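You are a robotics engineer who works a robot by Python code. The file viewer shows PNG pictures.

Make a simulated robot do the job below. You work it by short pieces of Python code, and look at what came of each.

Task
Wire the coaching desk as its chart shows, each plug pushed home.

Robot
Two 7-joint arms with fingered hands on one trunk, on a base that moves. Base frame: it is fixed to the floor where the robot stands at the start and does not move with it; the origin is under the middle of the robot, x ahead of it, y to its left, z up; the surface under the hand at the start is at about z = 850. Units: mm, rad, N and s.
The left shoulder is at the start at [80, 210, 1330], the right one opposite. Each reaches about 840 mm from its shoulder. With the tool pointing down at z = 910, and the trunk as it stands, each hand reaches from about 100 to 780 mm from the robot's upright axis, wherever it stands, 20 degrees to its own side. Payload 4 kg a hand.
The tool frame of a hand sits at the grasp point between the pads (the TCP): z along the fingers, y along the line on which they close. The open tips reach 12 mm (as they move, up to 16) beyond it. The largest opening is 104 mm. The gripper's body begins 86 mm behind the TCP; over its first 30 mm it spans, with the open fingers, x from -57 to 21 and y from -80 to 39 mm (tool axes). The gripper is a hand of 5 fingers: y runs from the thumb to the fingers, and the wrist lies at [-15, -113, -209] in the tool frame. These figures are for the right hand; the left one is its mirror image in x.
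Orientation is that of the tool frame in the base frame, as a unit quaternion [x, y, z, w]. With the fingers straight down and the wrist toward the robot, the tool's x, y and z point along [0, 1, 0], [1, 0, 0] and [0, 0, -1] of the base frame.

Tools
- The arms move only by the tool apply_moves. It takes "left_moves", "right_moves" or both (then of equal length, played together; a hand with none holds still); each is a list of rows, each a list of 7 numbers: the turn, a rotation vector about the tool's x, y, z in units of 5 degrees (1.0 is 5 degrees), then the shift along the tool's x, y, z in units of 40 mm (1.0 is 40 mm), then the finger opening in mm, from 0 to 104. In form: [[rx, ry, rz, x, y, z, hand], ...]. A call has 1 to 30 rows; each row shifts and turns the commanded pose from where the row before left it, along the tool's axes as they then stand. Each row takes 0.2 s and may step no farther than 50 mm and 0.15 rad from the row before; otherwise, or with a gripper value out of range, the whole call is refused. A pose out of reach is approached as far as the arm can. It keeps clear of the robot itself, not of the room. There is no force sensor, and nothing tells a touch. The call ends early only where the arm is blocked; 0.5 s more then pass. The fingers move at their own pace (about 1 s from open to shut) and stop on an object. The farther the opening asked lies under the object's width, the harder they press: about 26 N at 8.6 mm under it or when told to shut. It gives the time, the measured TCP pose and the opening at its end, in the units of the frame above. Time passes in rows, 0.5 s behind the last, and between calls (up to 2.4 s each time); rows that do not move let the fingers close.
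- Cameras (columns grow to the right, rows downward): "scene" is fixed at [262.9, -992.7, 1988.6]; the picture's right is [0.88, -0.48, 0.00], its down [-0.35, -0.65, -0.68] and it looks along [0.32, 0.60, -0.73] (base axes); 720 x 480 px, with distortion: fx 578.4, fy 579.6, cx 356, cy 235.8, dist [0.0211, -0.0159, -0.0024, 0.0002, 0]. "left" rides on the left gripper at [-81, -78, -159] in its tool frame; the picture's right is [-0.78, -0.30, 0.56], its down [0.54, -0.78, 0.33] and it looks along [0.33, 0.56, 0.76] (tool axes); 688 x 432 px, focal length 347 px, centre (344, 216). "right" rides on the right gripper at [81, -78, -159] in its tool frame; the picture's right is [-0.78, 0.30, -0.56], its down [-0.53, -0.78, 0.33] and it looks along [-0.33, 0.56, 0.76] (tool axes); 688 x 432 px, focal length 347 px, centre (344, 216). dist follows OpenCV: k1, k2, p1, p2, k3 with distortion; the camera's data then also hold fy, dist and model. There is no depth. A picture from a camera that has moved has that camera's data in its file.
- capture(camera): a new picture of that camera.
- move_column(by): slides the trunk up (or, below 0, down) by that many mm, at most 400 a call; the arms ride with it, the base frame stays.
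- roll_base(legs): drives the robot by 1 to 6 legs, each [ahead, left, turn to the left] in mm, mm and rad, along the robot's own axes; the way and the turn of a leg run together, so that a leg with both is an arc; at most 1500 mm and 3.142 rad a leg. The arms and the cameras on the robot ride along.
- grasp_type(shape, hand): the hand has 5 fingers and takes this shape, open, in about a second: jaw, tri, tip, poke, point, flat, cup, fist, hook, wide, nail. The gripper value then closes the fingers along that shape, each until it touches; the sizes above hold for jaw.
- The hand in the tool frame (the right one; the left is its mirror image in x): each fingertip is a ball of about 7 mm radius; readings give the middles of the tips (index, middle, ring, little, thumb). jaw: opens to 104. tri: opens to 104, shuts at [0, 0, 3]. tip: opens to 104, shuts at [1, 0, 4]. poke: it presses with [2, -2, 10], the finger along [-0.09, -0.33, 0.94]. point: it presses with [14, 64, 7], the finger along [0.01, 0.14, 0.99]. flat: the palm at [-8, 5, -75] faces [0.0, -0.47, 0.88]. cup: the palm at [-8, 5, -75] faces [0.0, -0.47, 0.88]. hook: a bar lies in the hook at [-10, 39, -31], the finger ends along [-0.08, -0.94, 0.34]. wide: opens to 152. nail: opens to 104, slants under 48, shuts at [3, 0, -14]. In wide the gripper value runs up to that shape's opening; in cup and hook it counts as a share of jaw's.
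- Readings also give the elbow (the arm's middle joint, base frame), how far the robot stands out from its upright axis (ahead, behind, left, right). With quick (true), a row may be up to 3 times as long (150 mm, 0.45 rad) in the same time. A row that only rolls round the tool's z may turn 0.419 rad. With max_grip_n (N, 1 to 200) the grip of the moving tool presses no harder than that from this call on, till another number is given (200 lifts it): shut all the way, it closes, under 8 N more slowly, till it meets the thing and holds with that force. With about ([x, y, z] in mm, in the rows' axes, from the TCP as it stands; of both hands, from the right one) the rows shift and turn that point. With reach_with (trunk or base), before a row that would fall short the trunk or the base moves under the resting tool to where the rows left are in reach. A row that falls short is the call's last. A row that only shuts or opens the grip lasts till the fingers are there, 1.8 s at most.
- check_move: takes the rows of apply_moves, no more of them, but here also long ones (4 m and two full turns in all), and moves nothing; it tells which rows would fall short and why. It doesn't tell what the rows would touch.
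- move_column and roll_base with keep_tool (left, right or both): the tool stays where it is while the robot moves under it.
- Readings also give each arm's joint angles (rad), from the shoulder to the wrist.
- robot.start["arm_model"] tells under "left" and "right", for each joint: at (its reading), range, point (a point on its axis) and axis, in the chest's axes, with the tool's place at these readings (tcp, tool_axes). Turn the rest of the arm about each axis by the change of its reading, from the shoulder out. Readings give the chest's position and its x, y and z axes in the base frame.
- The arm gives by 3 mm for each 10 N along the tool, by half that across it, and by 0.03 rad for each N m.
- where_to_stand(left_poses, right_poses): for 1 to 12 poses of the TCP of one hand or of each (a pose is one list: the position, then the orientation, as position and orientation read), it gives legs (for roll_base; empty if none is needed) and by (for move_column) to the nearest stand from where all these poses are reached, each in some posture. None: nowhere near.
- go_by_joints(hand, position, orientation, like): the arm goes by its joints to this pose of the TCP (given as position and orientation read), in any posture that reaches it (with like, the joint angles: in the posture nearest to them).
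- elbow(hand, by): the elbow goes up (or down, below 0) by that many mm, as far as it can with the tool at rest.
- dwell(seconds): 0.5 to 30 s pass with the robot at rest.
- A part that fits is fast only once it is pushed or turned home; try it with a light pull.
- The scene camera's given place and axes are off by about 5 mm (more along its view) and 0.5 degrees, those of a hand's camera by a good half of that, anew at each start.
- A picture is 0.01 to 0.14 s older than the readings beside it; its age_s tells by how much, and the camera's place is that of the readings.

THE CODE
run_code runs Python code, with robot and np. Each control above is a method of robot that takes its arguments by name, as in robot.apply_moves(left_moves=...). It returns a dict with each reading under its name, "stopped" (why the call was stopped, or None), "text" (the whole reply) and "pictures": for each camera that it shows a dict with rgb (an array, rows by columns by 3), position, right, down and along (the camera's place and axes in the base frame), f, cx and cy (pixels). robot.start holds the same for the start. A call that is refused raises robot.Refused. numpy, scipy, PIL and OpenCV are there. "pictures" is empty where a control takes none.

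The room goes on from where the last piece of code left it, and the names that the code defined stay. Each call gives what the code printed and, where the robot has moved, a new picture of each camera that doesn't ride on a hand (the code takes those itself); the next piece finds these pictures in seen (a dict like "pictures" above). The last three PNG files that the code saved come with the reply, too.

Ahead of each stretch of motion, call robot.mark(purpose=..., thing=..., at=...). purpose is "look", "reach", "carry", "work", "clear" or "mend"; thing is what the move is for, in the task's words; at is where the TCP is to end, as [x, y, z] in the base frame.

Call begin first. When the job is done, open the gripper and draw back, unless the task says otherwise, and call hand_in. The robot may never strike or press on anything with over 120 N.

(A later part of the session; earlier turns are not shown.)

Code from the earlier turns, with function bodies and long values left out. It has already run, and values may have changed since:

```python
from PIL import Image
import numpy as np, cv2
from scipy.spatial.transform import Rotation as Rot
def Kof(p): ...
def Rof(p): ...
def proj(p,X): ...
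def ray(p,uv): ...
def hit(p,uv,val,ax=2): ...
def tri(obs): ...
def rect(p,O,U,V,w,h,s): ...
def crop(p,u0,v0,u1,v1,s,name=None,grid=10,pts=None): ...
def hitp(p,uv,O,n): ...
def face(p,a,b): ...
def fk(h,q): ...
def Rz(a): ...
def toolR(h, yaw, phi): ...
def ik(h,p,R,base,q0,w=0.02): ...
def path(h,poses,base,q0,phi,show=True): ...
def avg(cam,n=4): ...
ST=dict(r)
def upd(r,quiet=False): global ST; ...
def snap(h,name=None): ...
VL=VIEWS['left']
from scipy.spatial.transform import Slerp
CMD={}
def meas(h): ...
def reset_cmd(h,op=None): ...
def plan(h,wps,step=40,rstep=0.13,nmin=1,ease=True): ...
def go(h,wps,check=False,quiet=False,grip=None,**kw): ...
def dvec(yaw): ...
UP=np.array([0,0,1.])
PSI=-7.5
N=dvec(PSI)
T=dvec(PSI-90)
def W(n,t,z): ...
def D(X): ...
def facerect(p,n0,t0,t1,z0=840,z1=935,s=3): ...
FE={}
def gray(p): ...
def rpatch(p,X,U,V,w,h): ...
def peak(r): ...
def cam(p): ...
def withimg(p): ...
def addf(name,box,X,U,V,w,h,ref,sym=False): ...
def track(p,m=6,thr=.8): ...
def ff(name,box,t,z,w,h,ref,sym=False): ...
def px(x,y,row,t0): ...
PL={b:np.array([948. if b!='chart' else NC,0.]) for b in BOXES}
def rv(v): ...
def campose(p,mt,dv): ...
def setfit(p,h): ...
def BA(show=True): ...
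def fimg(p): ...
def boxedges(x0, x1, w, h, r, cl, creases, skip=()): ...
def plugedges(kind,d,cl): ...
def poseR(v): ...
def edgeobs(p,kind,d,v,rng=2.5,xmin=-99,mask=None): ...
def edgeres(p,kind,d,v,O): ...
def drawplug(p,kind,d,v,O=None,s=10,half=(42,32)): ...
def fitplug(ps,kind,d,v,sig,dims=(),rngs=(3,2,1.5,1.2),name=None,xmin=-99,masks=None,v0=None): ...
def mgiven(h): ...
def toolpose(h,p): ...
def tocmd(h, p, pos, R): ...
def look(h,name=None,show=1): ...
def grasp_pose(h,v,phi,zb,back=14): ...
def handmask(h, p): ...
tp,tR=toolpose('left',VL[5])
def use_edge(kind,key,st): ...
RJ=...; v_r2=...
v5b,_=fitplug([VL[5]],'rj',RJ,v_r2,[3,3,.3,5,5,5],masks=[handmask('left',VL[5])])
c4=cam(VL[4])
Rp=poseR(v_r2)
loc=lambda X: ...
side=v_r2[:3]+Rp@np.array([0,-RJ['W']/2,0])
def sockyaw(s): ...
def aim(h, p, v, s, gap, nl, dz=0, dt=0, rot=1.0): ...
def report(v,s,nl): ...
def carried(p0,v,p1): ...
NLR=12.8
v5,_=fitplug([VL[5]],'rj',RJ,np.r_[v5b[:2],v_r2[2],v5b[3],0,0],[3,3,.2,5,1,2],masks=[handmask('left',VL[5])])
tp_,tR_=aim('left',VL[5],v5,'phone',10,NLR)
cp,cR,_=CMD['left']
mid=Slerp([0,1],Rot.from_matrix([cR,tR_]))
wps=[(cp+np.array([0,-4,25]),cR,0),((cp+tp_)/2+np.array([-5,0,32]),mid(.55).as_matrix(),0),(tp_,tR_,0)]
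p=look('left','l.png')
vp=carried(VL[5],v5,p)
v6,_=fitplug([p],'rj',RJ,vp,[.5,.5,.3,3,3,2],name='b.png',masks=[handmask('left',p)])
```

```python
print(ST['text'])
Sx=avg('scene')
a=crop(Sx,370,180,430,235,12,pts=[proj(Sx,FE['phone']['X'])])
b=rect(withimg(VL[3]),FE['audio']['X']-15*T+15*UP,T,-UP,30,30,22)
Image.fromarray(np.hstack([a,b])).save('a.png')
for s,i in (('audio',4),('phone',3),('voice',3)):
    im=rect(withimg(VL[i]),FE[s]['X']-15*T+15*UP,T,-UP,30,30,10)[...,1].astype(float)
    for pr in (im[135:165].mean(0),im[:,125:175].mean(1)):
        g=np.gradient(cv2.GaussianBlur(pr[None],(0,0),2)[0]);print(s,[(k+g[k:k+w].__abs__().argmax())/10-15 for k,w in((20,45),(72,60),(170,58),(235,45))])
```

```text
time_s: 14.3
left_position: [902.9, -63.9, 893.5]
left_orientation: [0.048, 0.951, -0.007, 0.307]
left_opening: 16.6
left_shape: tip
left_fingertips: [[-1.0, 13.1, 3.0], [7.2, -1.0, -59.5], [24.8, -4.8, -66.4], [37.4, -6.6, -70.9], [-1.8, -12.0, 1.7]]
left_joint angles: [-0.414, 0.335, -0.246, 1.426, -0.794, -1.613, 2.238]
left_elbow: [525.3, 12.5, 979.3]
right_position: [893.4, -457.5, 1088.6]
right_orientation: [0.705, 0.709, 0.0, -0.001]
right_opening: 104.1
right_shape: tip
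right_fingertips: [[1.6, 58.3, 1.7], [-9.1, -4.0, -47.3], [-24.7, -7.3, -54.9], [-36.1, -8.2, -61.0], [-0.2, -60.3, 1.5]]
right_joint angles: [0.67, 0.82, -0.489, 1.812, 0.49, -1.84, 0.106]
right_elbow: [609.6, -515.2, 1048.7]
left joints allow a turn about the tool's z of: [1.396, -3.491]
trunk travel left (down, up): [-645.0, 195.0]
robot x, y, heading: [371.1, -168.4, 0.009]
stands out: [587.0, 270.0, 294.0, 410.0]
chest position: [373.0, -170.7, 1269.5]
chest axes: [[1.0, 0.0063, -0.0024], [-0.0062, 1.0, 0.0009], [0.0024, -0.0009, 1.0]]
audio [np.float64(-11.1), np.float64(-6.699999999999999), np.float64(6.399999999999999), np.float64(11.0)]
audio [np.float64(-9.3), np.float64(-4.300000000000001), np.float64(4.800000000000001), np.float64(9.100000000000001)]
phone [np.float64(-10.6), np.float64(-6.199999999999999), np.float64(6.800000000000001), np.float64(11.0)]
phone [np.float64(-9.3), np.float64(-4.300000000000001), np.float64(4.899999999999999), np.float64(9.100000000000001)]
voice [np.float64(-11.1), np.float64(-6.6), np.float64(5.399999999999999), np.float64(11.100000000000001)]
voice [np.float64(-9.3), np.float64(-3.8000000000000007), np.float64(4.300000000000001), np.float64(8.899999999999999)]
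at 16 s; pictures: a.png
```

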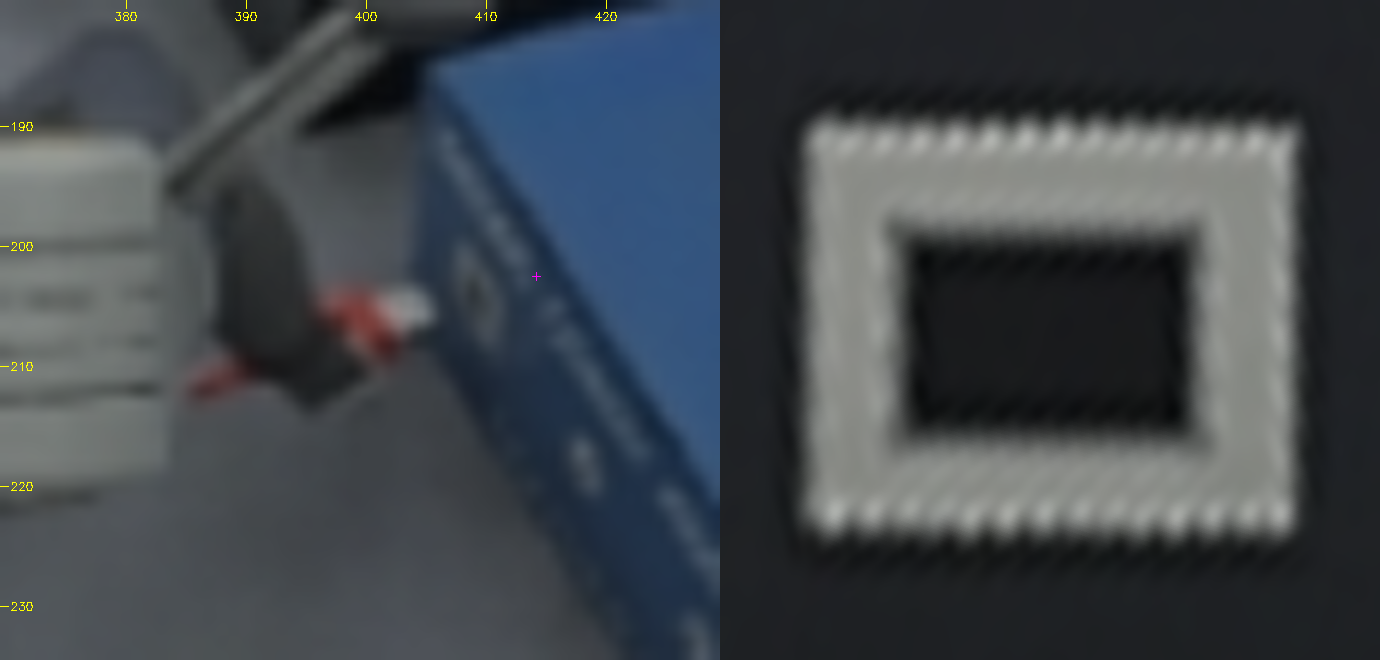

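```python
RJ=dict(L=27.1,W=15.3,H=11.5,r=1.2,nl=11.4,nw=11.4,nh=7.8)
mk=[None,None,lambda q:q[1]>314 and q[0]<380,None]
v_r2,RJ=fitplug(VL[1:5],'rj',RJ,[875.06,66.56,855.4,-41.63,0,0],[5,5,5,10,2,2],dims=('L','W','H','nl','nw'),masks=mk,rngs=(1.5,1.2,1.2),name='a.png')
# the other red plug is seen from more sides
v_r1,RJ1=fitplug(VL[1:6],'rj',RJ,[927.5,129,855.4,-39,0,0],[5,5,5,10,2,2],dims=('L','W','H','nl','nw'),masks=[None,None,lambda q:q[0]<338,lambda q:q[0]<312,None],name='b.png')
vv,_=fitplug([VL[6]],'rj',RJ1,v_r1,[5,5,.3,10,2,2],name='c.png',rngs=(5,3,2,1.5))
```

```text
pose [874.81  66.67 855.43 -40.79   2.76   3.26] {'L': 27.1, 'W': 16.21, 'H': 10.58, 'nl': 11.35, 'nw': 11.15} n [35, 40, 57, 80] med [0.13, 0.07, 0.07, 0.06]
pose [927.92 126.88 855.06 -40.02   2.38   6.93] {'L': 27.1, 'W': 15.67, 'H': 11.17, 'nl': 11.11, 'nw': 10.39} n [29, 33, 43, 51, 59] med [0.08, 0.06, 0.08, 0.08, 0.06]
pose [928.36 125.5  854.97 -54.08   3.57   6.6 ] {} n [42] med [0.13]
at 16 s; pictures: a.png, b.png, c.png
```

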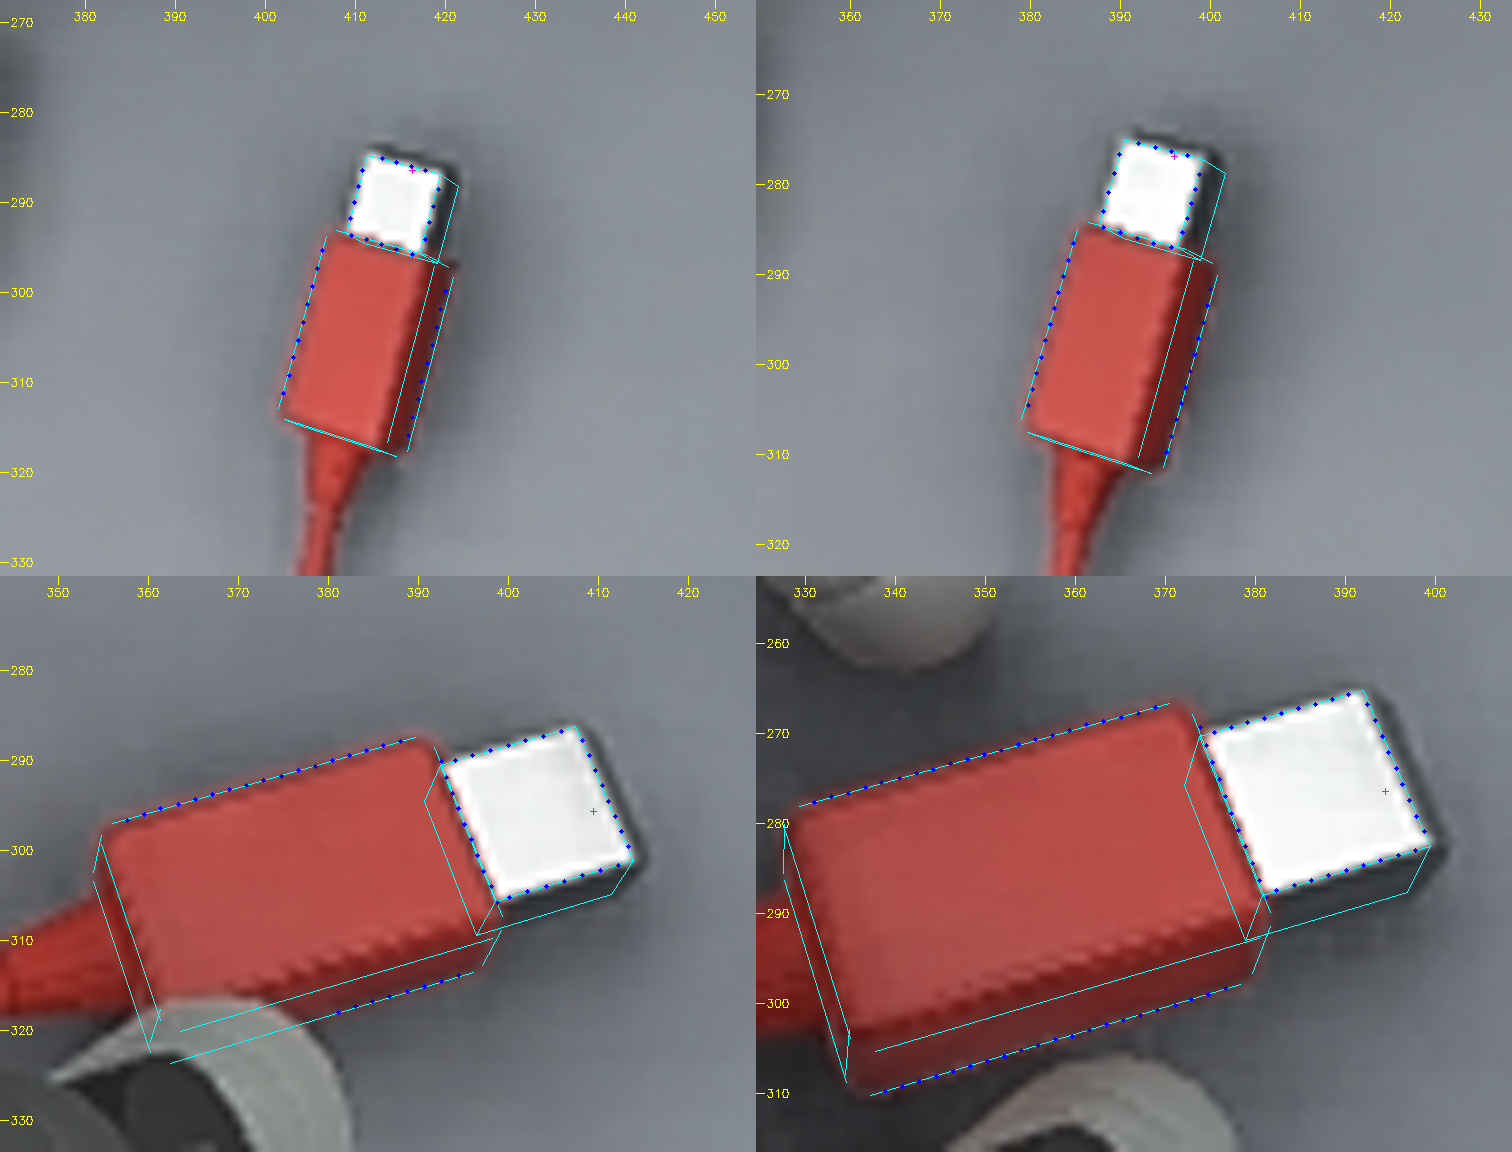

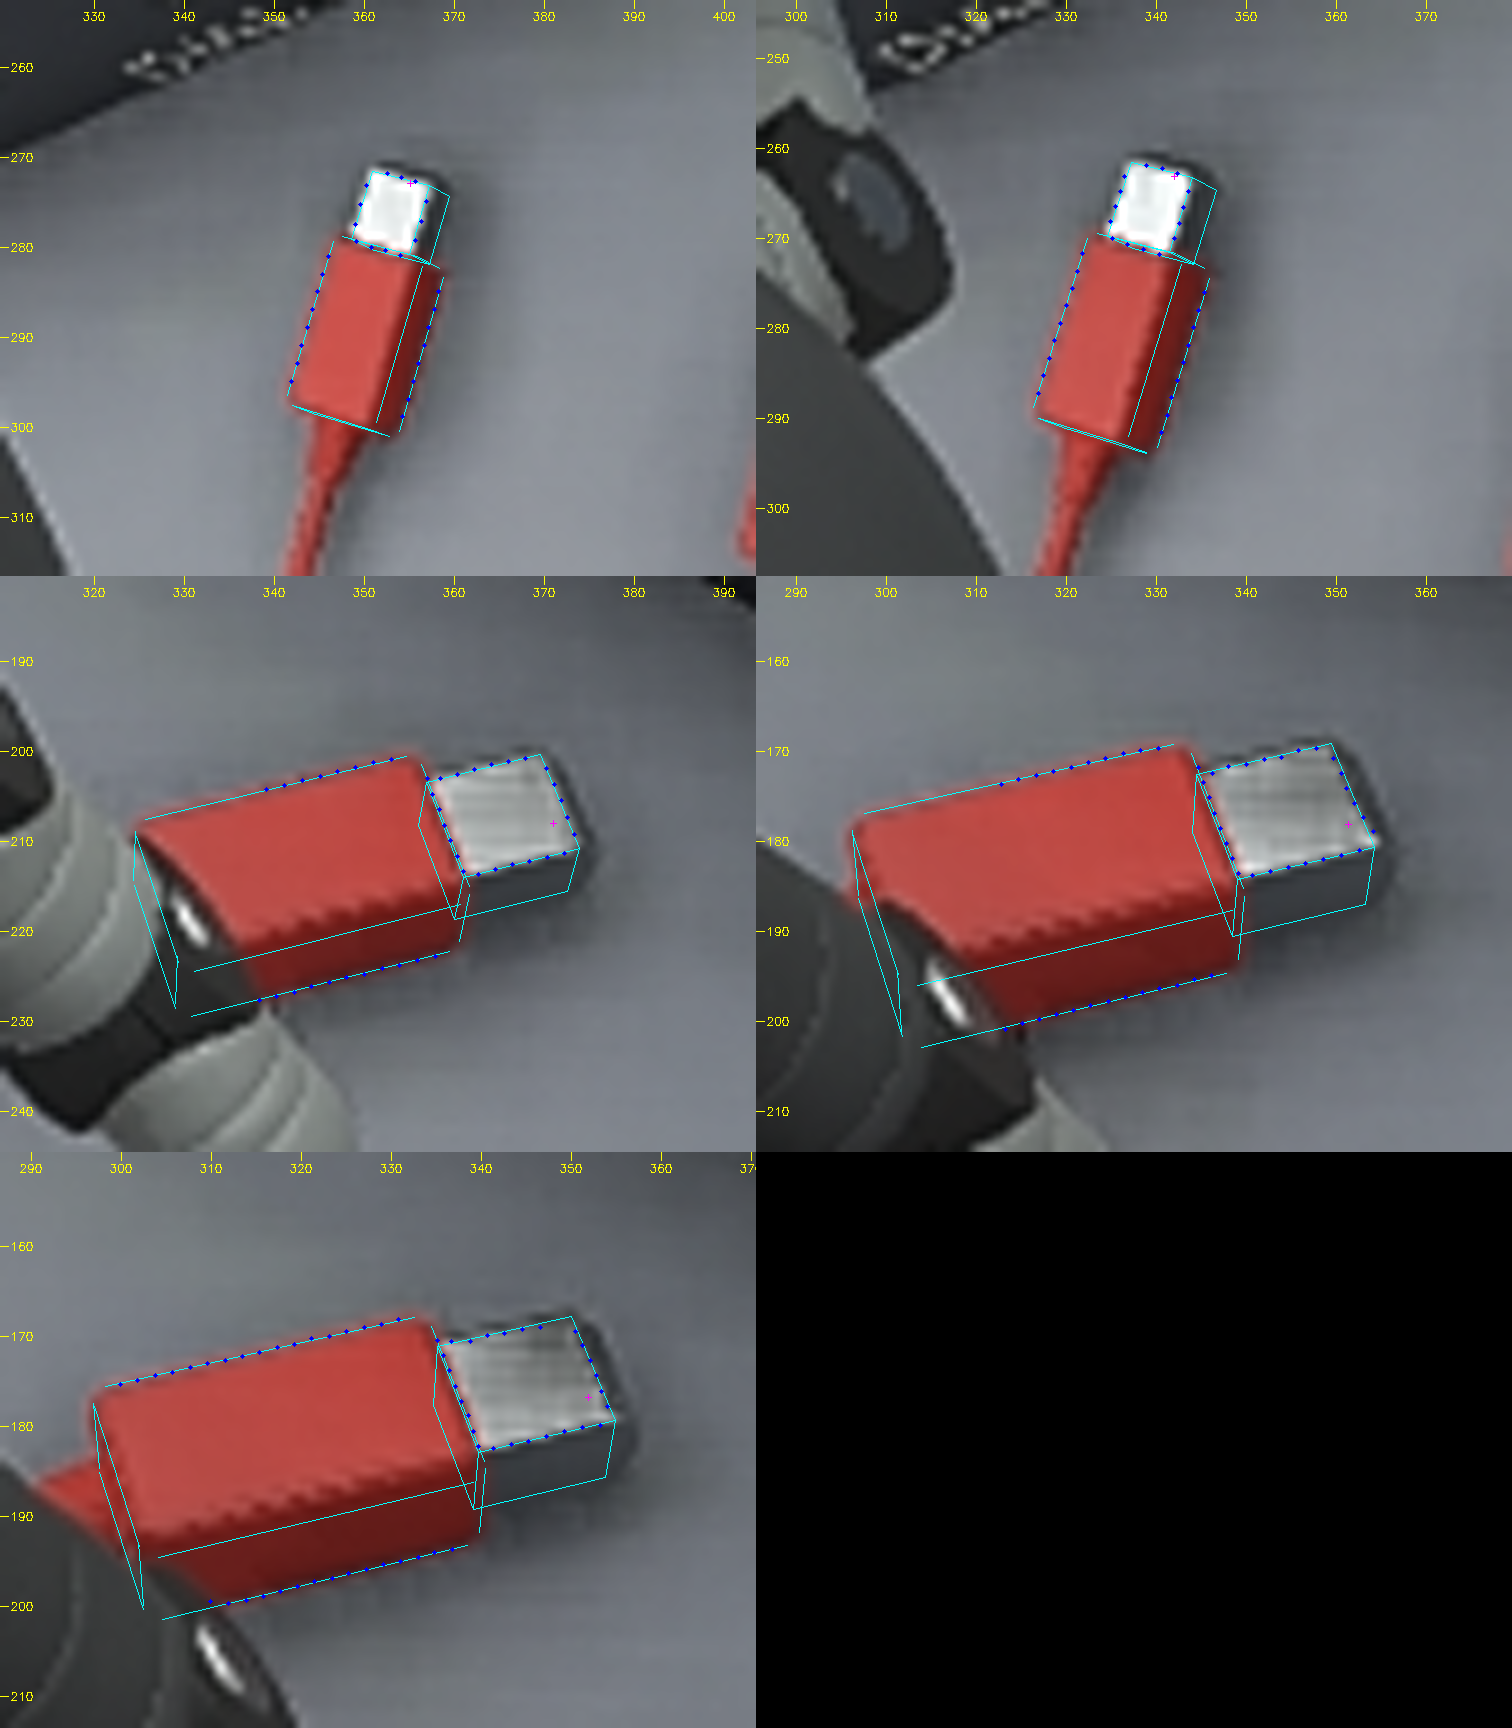

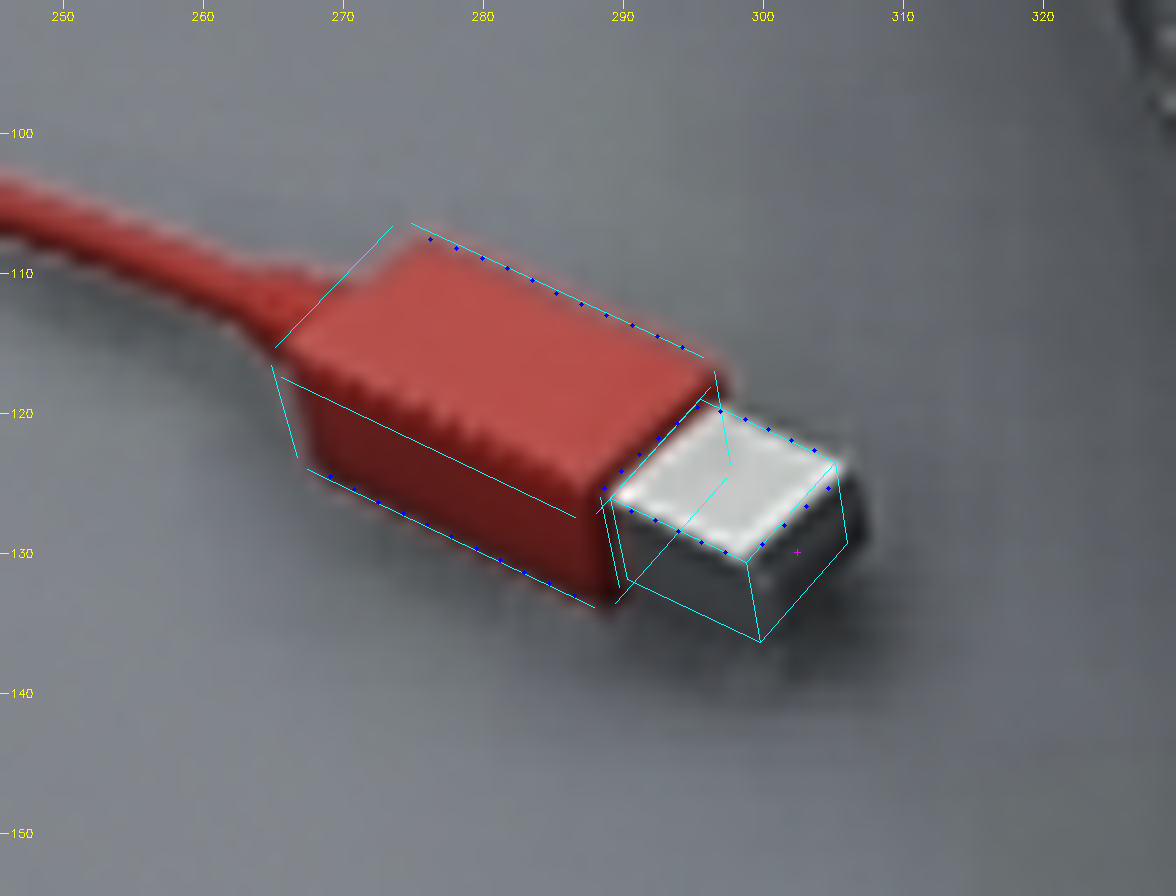

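```python
RJ=dict(L=27.1,W=16.1,H=10.3,r=1.2,nl=11.35,nw=11.35,nh=6.2)
def inhand(h,p,kind,d,pprev,vprev,s,nl,name='b.png',sig=(.5,.5,.25,3,2,1.5),**kw):
    vp=carried(pprev,vprev,p)
    # prior on the pinched middle of the body, not on its front
    v,_=fitplug([p],kind,d,vp,sig,name=name,masks=[handmask(h,p)],**kw)
    report(v,s,nl);return v
v5,_=fitplug([VL[5]],'rj',RJ,np.r_[v5[:2],856.1,v5[3],0,0],[3,3,.15,5,1,1],masks=[handmask('left',VL[5])])
v6=inhand('left',VL[6],'rj',RJ,VL[5],v5,'phone',NLR,name=None,sig=(.8,.8,.4,4,2,1.5))
tp_,tR_=aim('left',VL[6],v6,'phone',2,NLR,dz=.5)
robot.mark(purpose='work',thing='red lead plug into PHONE',at=[float(x) for x in tp_+15*N])
go('left',[(tp_,tR_,0)],nmin=3)
p=look('left','l.png')
v7=inhand('left',p,'rj',RJ,VL[6],v6,'phone',NLR)
```

```text
pose [875.19  67.33 856.07 -43.84   1.17  -0.34] {} n [57] med [0.06]
pose [922.35 -62.48 888.36  -4.01  -1.75  -1.09] {} n [57] med [0.05]
  tip vs phone: ahead -10.65 left 1.02 up -0.61 | yaw 3.8 pitch -1.7 roll -1.1
left t 16.7 at [914.6 -61.7 894.9] meas-cmd [-0.6  0.3 -0.4] rot [-0.0015  0.0053 -0.0006] open 16.9 tips [-1.0, 13.1, 3.0] [-0.4, -13.3, 2.2]
  q [-0.39  0.35 -0.24  1.42 -0.77 -1.57  2.14] elb [531.9, 16.6, 978.1] chest [373.1, -170.6, 1269.5]
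left view 7
  feats 9 rms 0.04 dv [ 0.4 -0.2  0.2 -0.5  0.2 -0.4] tool [914.91 -61.41 895.03] true-cmd [-0.31  0.61 -0.27] [-1.4  3.5 -1.3]
pose [932.92 -62.95 888.89  -9.26   0.17   0.86] {} n [57] med [0.07]
  tip vs phone: ahead 0.15 left 0.95 up -0.68 | yaw -1.4 pitch 0.2 roll 0.9
at 17 s; pictures: scene, l.png, b.png
```

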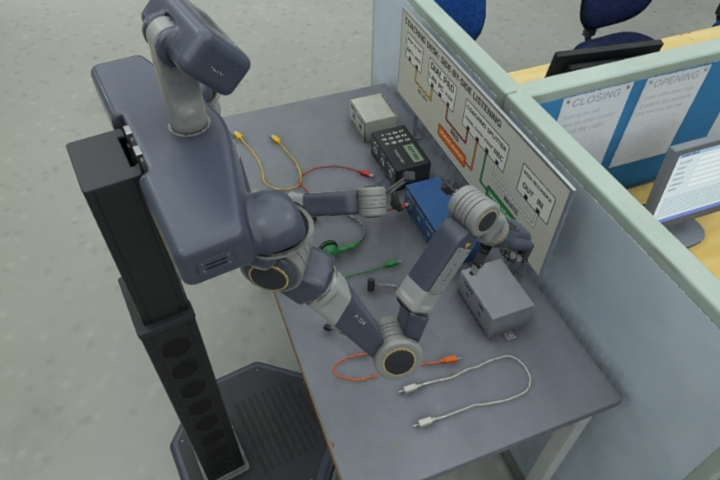

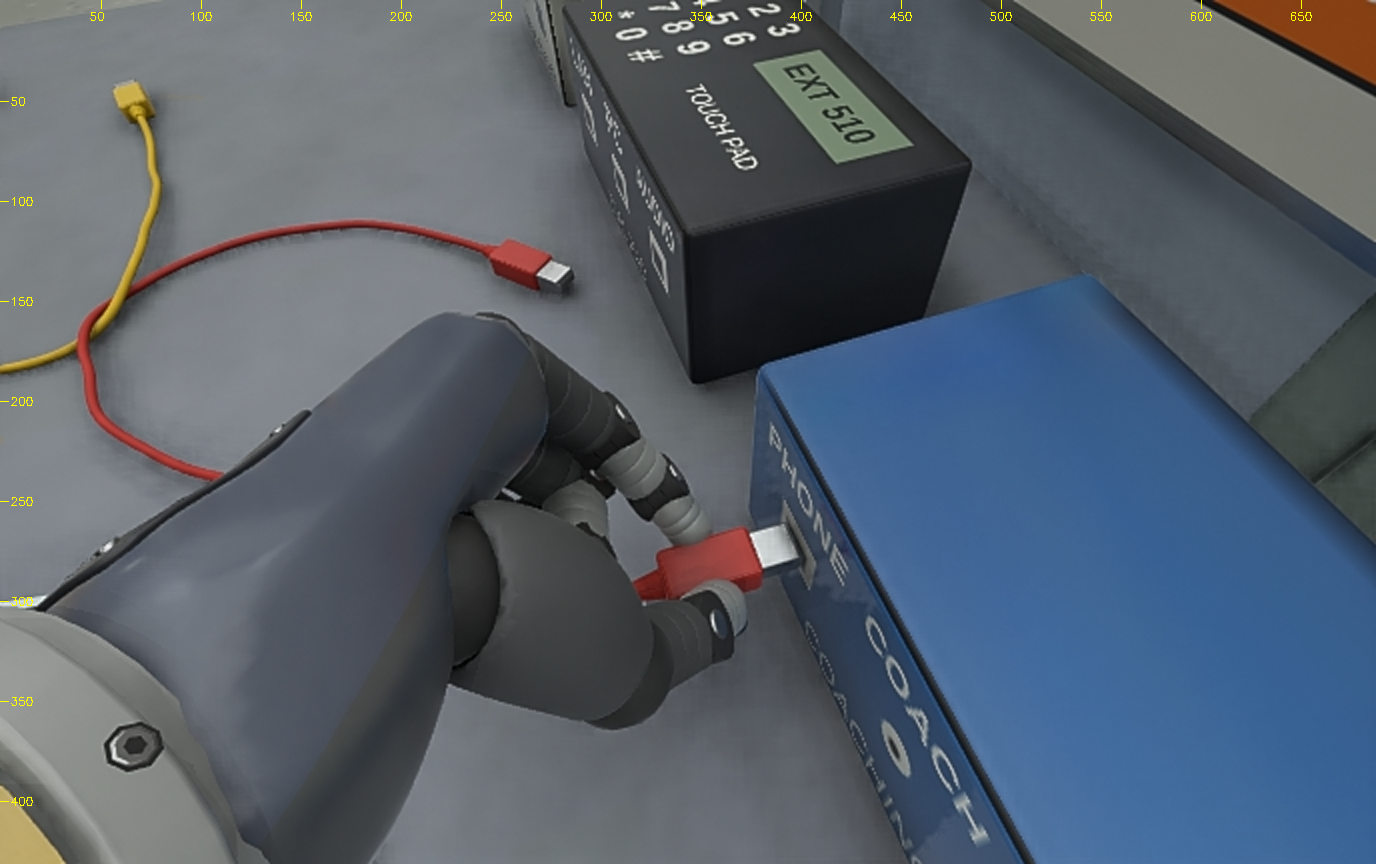

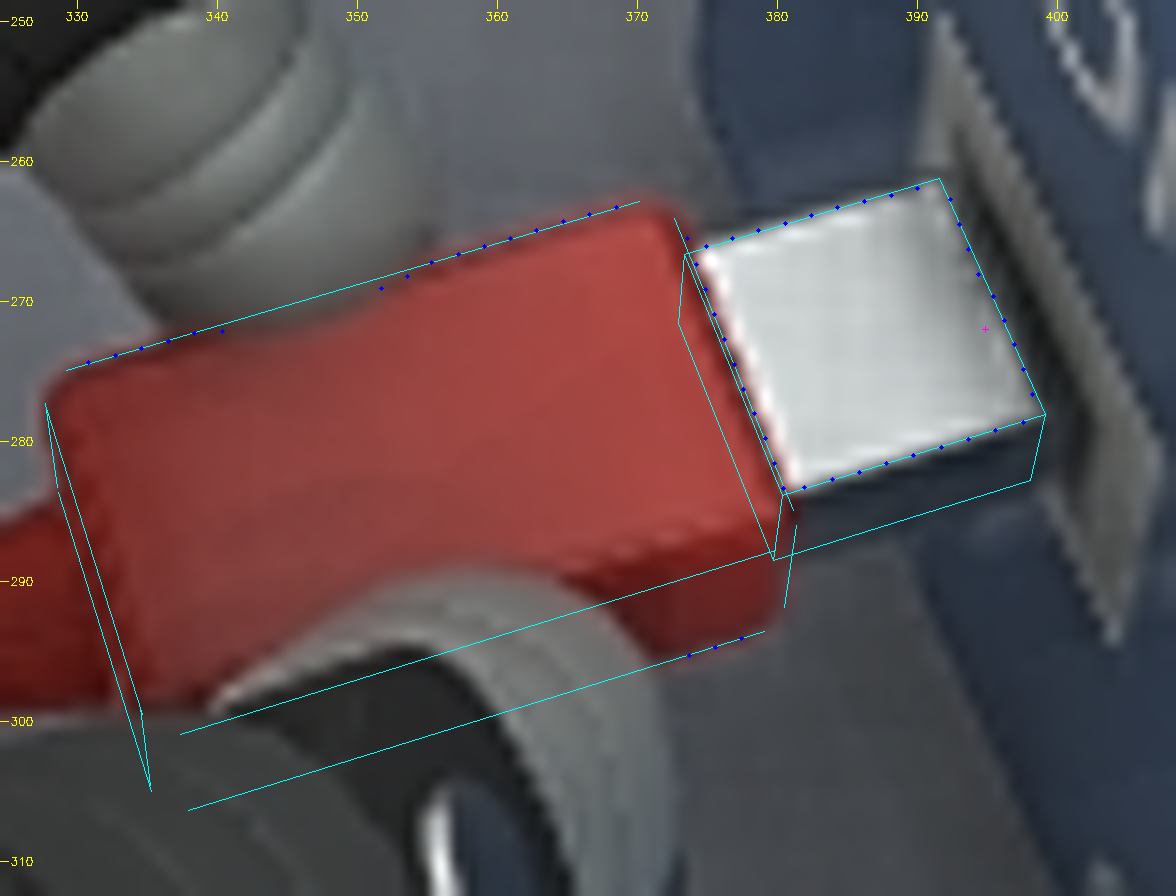

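```python
a=aim('left',VL[7],v7,'phone',-.3,NLR,dz=.3,rot=.5)
b=aim('left',VL[7],v7,'phone',-14.5,NLR,dz=.3,rot=.5)
go('left',[(*a,0),(*b,0)],step=2.5)
p=look('left','l.png')
v8=inhand('left',p,'rj',RJ,VL[7],v7,'phone',NLR,sig=(1.5,1.5,.5,4,3,2))
```

```text
left t 18.8 at [924.8 -65.3 896.5] meas-cmd [-4.5 -0.   0.3] rot [ 0.0017 -0.      0.0065] open 16.3 tips [-1.7, 13.7, 2.7] [2.0, -10.2, 1.6]
  q [-0.39  0.4  -0.23  1.36 -0.76 -1.57  2.16] elb [544.5, 12.3, 985.4] chest [371.6, -170.1, 1270.9]
left view 8
  feats 5 rms 0.03 dv [ 0.6 -0.1 -0.2  0.5 -0.1 -0.9] tool [924.61 -64.37 897.5 ] true-cmd [-4.66  0.88  1.26] [1.7 1.3 7.4]
pose [944.38 -65.97 891.18  -7.88   7.46   2.69] {} n [32] med [0.2]
  tip vs phone: ahead 12.00 left -0.05 up -0.10 | yaw -0.1 pitch 7.5 roll 2.7
at 19 s; pictures: scene, l.png, b.png
```

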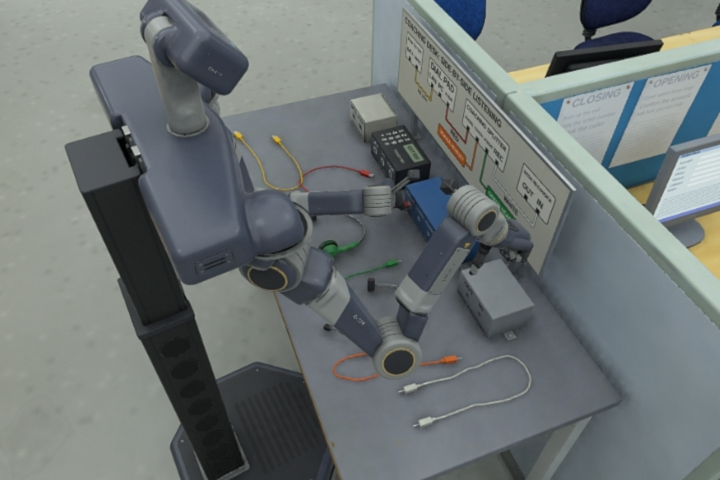

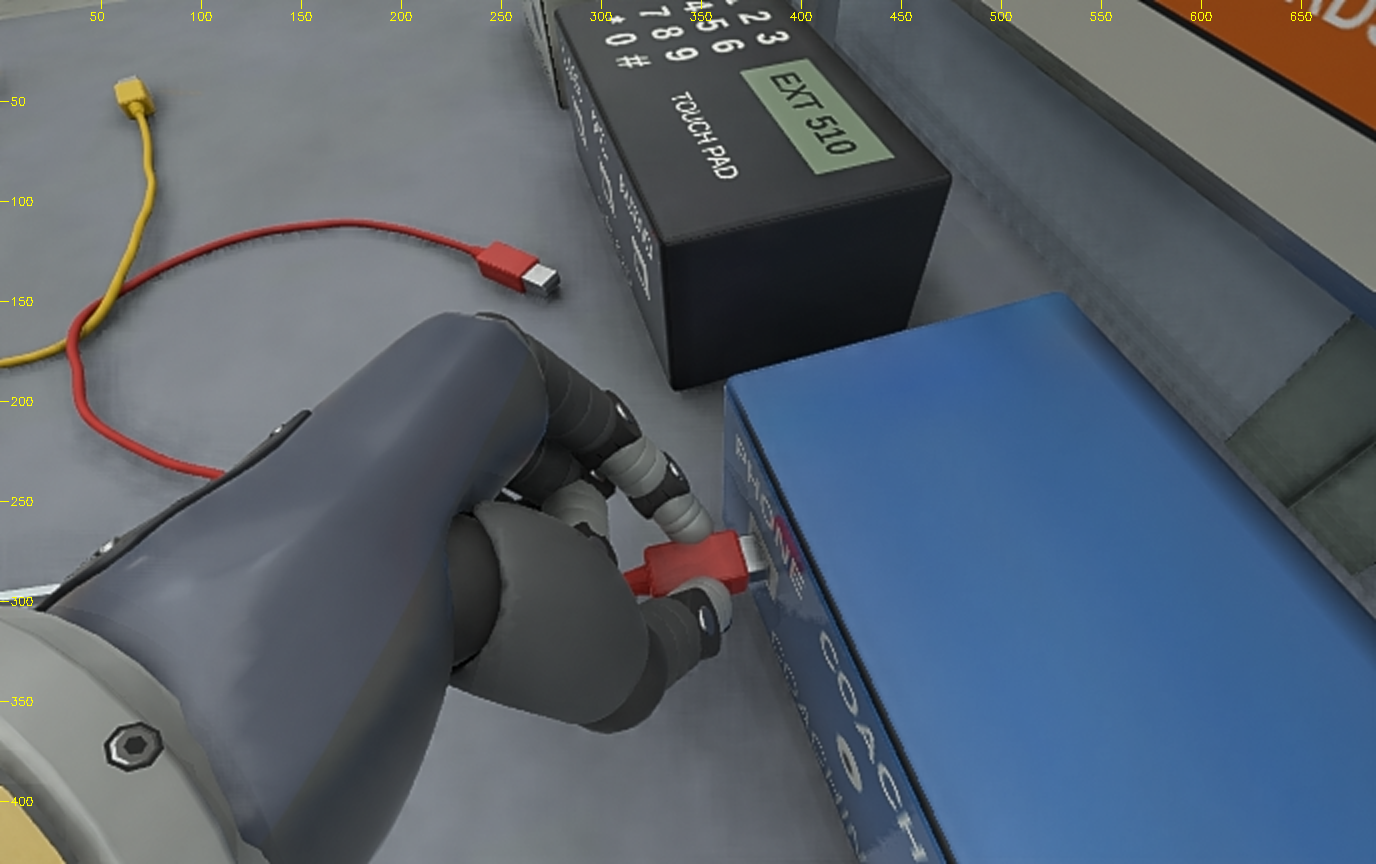

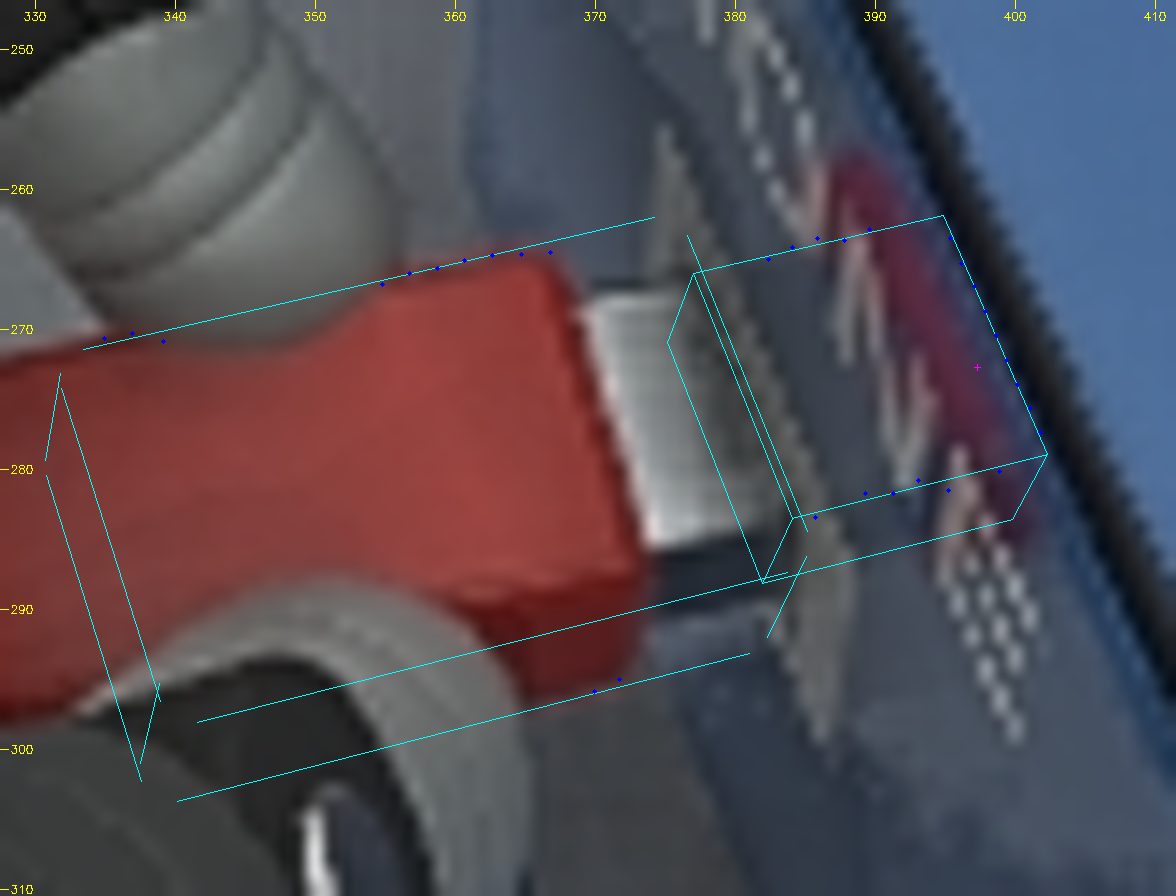

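```python
p=VL[8]
def facemask(p,s,base):
    c=cam(p);X=FE[s]['X']+3.5*UP-1.5*N;a,b=proj(c,X-10*T),proj(c,X+10*T);t=(b-a)/np.linalg.norm(b-a);n=np.array([-t[1],t[0]])
    sg=np.sign((proj(c,X+10*N)-a)@n)
    return lambda q: base(q) or (q-a)@n*sg>0
vp=carried(VL[7],v7,p);vp[:3]-=3.8*N;vp[3]-=3
v8,_=fitplug([p],'rj',RJ,vp,[1.5,1.5,.5,4,3,2],name='b.png',masks=[facemask(p,'phone',handmask('left',p))]);report(v8,'phone',NLR)
print(p['obs'].keys(),p['sd'])
c=cam(p)
pts=[proj(c,FE['phone']['X']+a*T+b*UP) for a,b in [(-11,9.2),(11,9.2),(11,-9.2),(-11,-9.2),(-6.3,4.3),(6.3,4.3),(6.3,-4.3),(-6.3,-4.3)]]
crop(p,310,245,410,315,13,'a.png',pts=pts);print(ST['left_fingertips'])
```

```text
pose [939.11 -64.99 891.15 -13.18  -0.02  -0.45] {} n [32] med [0.05]
  tip vs phone: ahead 6.69 left -0.98 up 1.53 | yaw -5.4 pitch -0.0 roll -0.5
dict_keys(['coach', 'tPH', 'ext', 'touch', 'k0']) [0.41280123 0.39100857 0.24397541 1.127014   1.50872068 0.96013573]
[[-1.7, 13.7, 2.7], [7.8, -2.1, -59.2], [24.8, -4.8, -66.4], [37.4, -6.6, -70.9], [2.0, -10.2, 1.6]]
at 19 s; pictures: b.png, a.png
```

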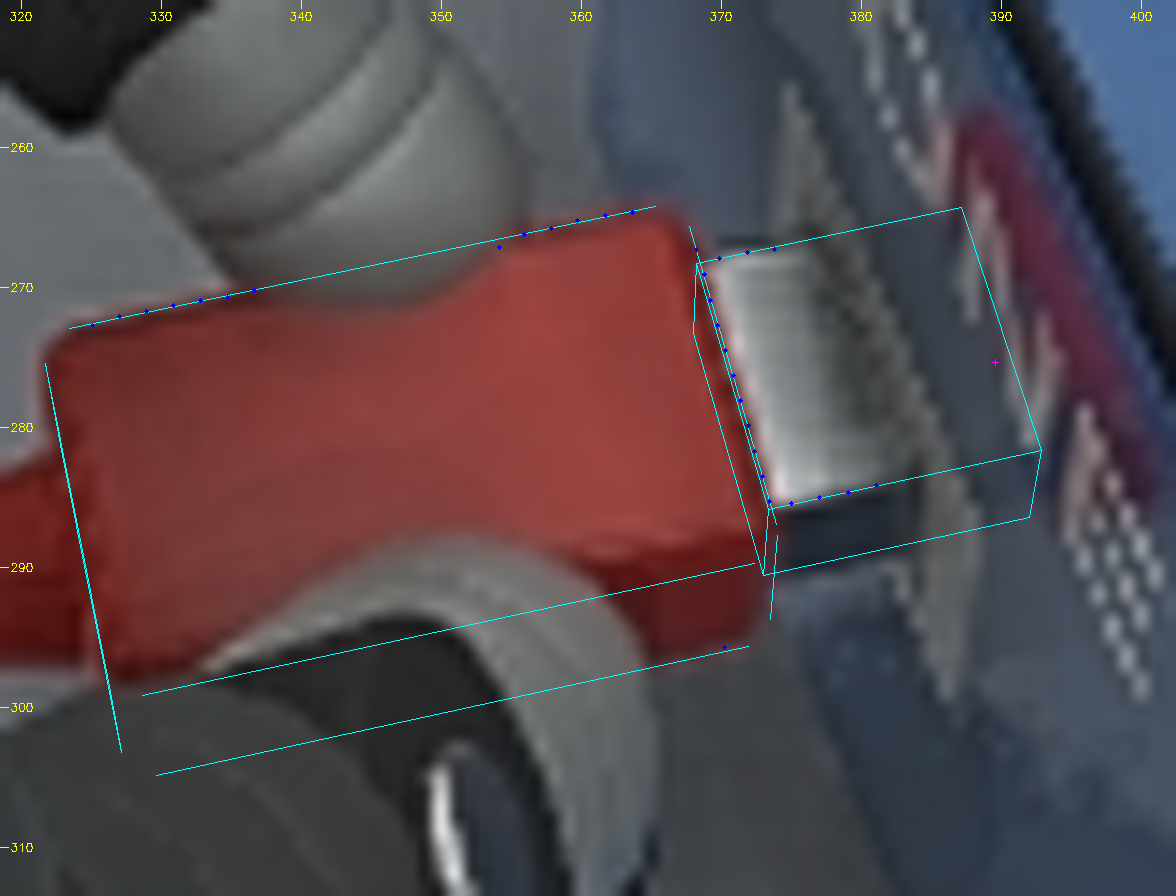

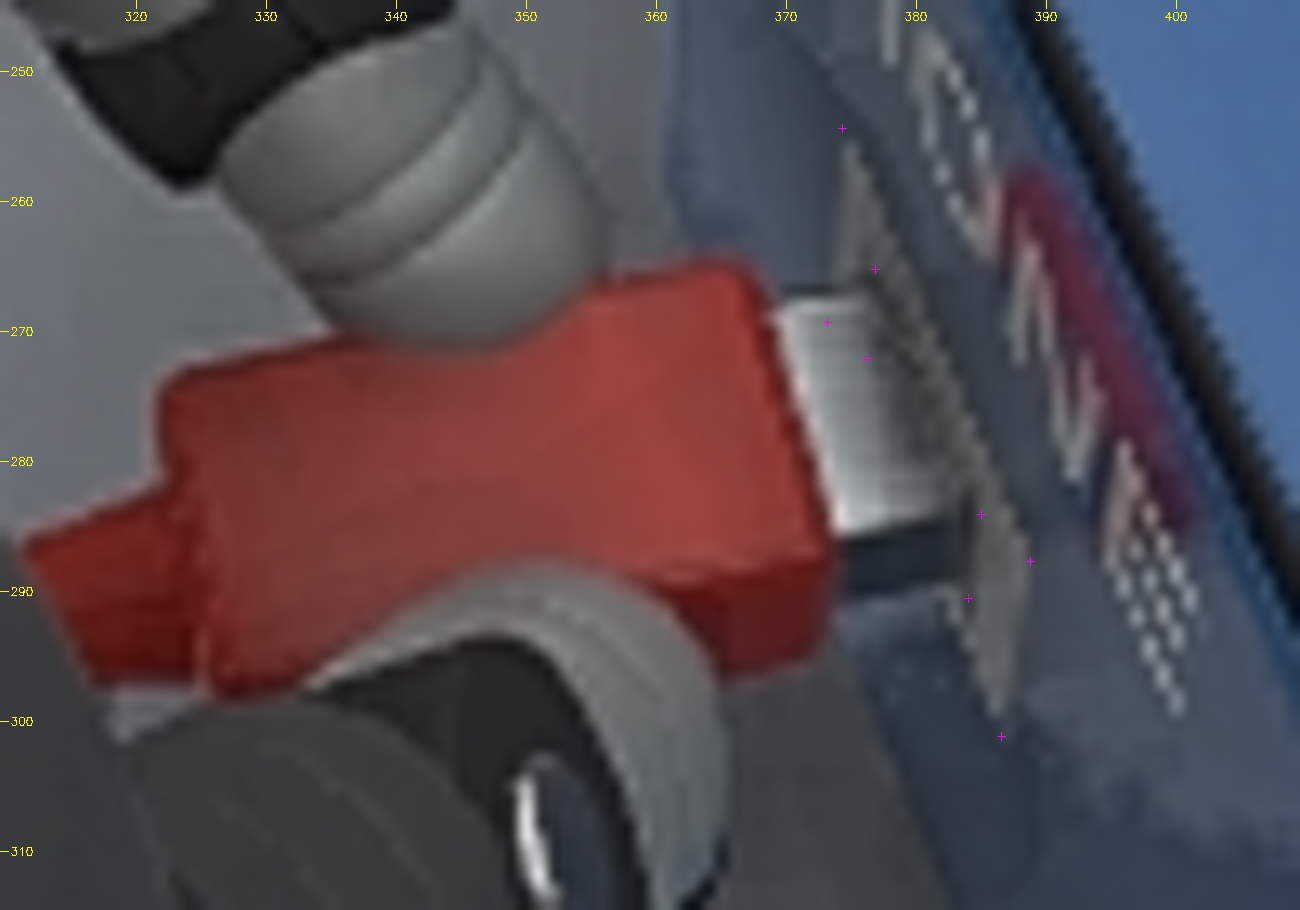

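```python
def pivot(h,P,yaw=0,pitch=0,shift=(0,0,0)):
    # shift = (ahead, left, up) in the sockets' axes
    cp,cR,_=CMD[h];B=Rz(sockyaw(''));G=B@Rot.from_euler('ZY',[yaw,pitch],degrees=True).as_matrix()@B.T
    return P+G@(cp-P)+B@np.array(shift,float),G@cR
a=pivot('left',FE['phone']['X'],yaw=4,shift=(0,-.7,-1.8))
go('left',[(*a,0)],nmin=3)
p=look('left')
crop(p,300,235,420,320,12,'a.png')
vp=carried(VL[8],v8,p)
v9,_=fitplug([p],'rj',RJ,vp,[1.5,1.5,.5,4,3,2],name='b.png',masks=[facemask(p,'phone',handmask('left',p))]);report(v9,'phone',NLR)
```

```text
left t 19.9 at [925.9 -65.6 895.9] meas-cmd [-3.3  1.4  1.5] rot [0.004  0.0023 0.0045] open 15.8 tips [-0.6, 13.1, 2.6] [2.3, -10.4, 1.3]
  q [-0.42  0.44 -0.23  1.3  -0.77 -1.62  2.23] elb [552.2, 2.7, 988.5] chest [371.3, -170.3, 1270.8]
left view 9
  feats 5 rms 0.02 dv [ 0.6 -0.7  0.1  0.3 -0.1  1.1] tool [925.17 -66.34 896.19] true-cmd [-3.99  0.71  1.74] [2.6 1.4 4.8]
pose [939.98 -65.63 889.71  -7.59  -1.49  -0.28] {} n [33] med [0.07]
  tip vs phone: ahead 7.94 left -0.13 up 0.18 | yaw 0.2 pitch -1.5 roll -0.3
at 20 s; pictures: scene, a.png, b.png
```

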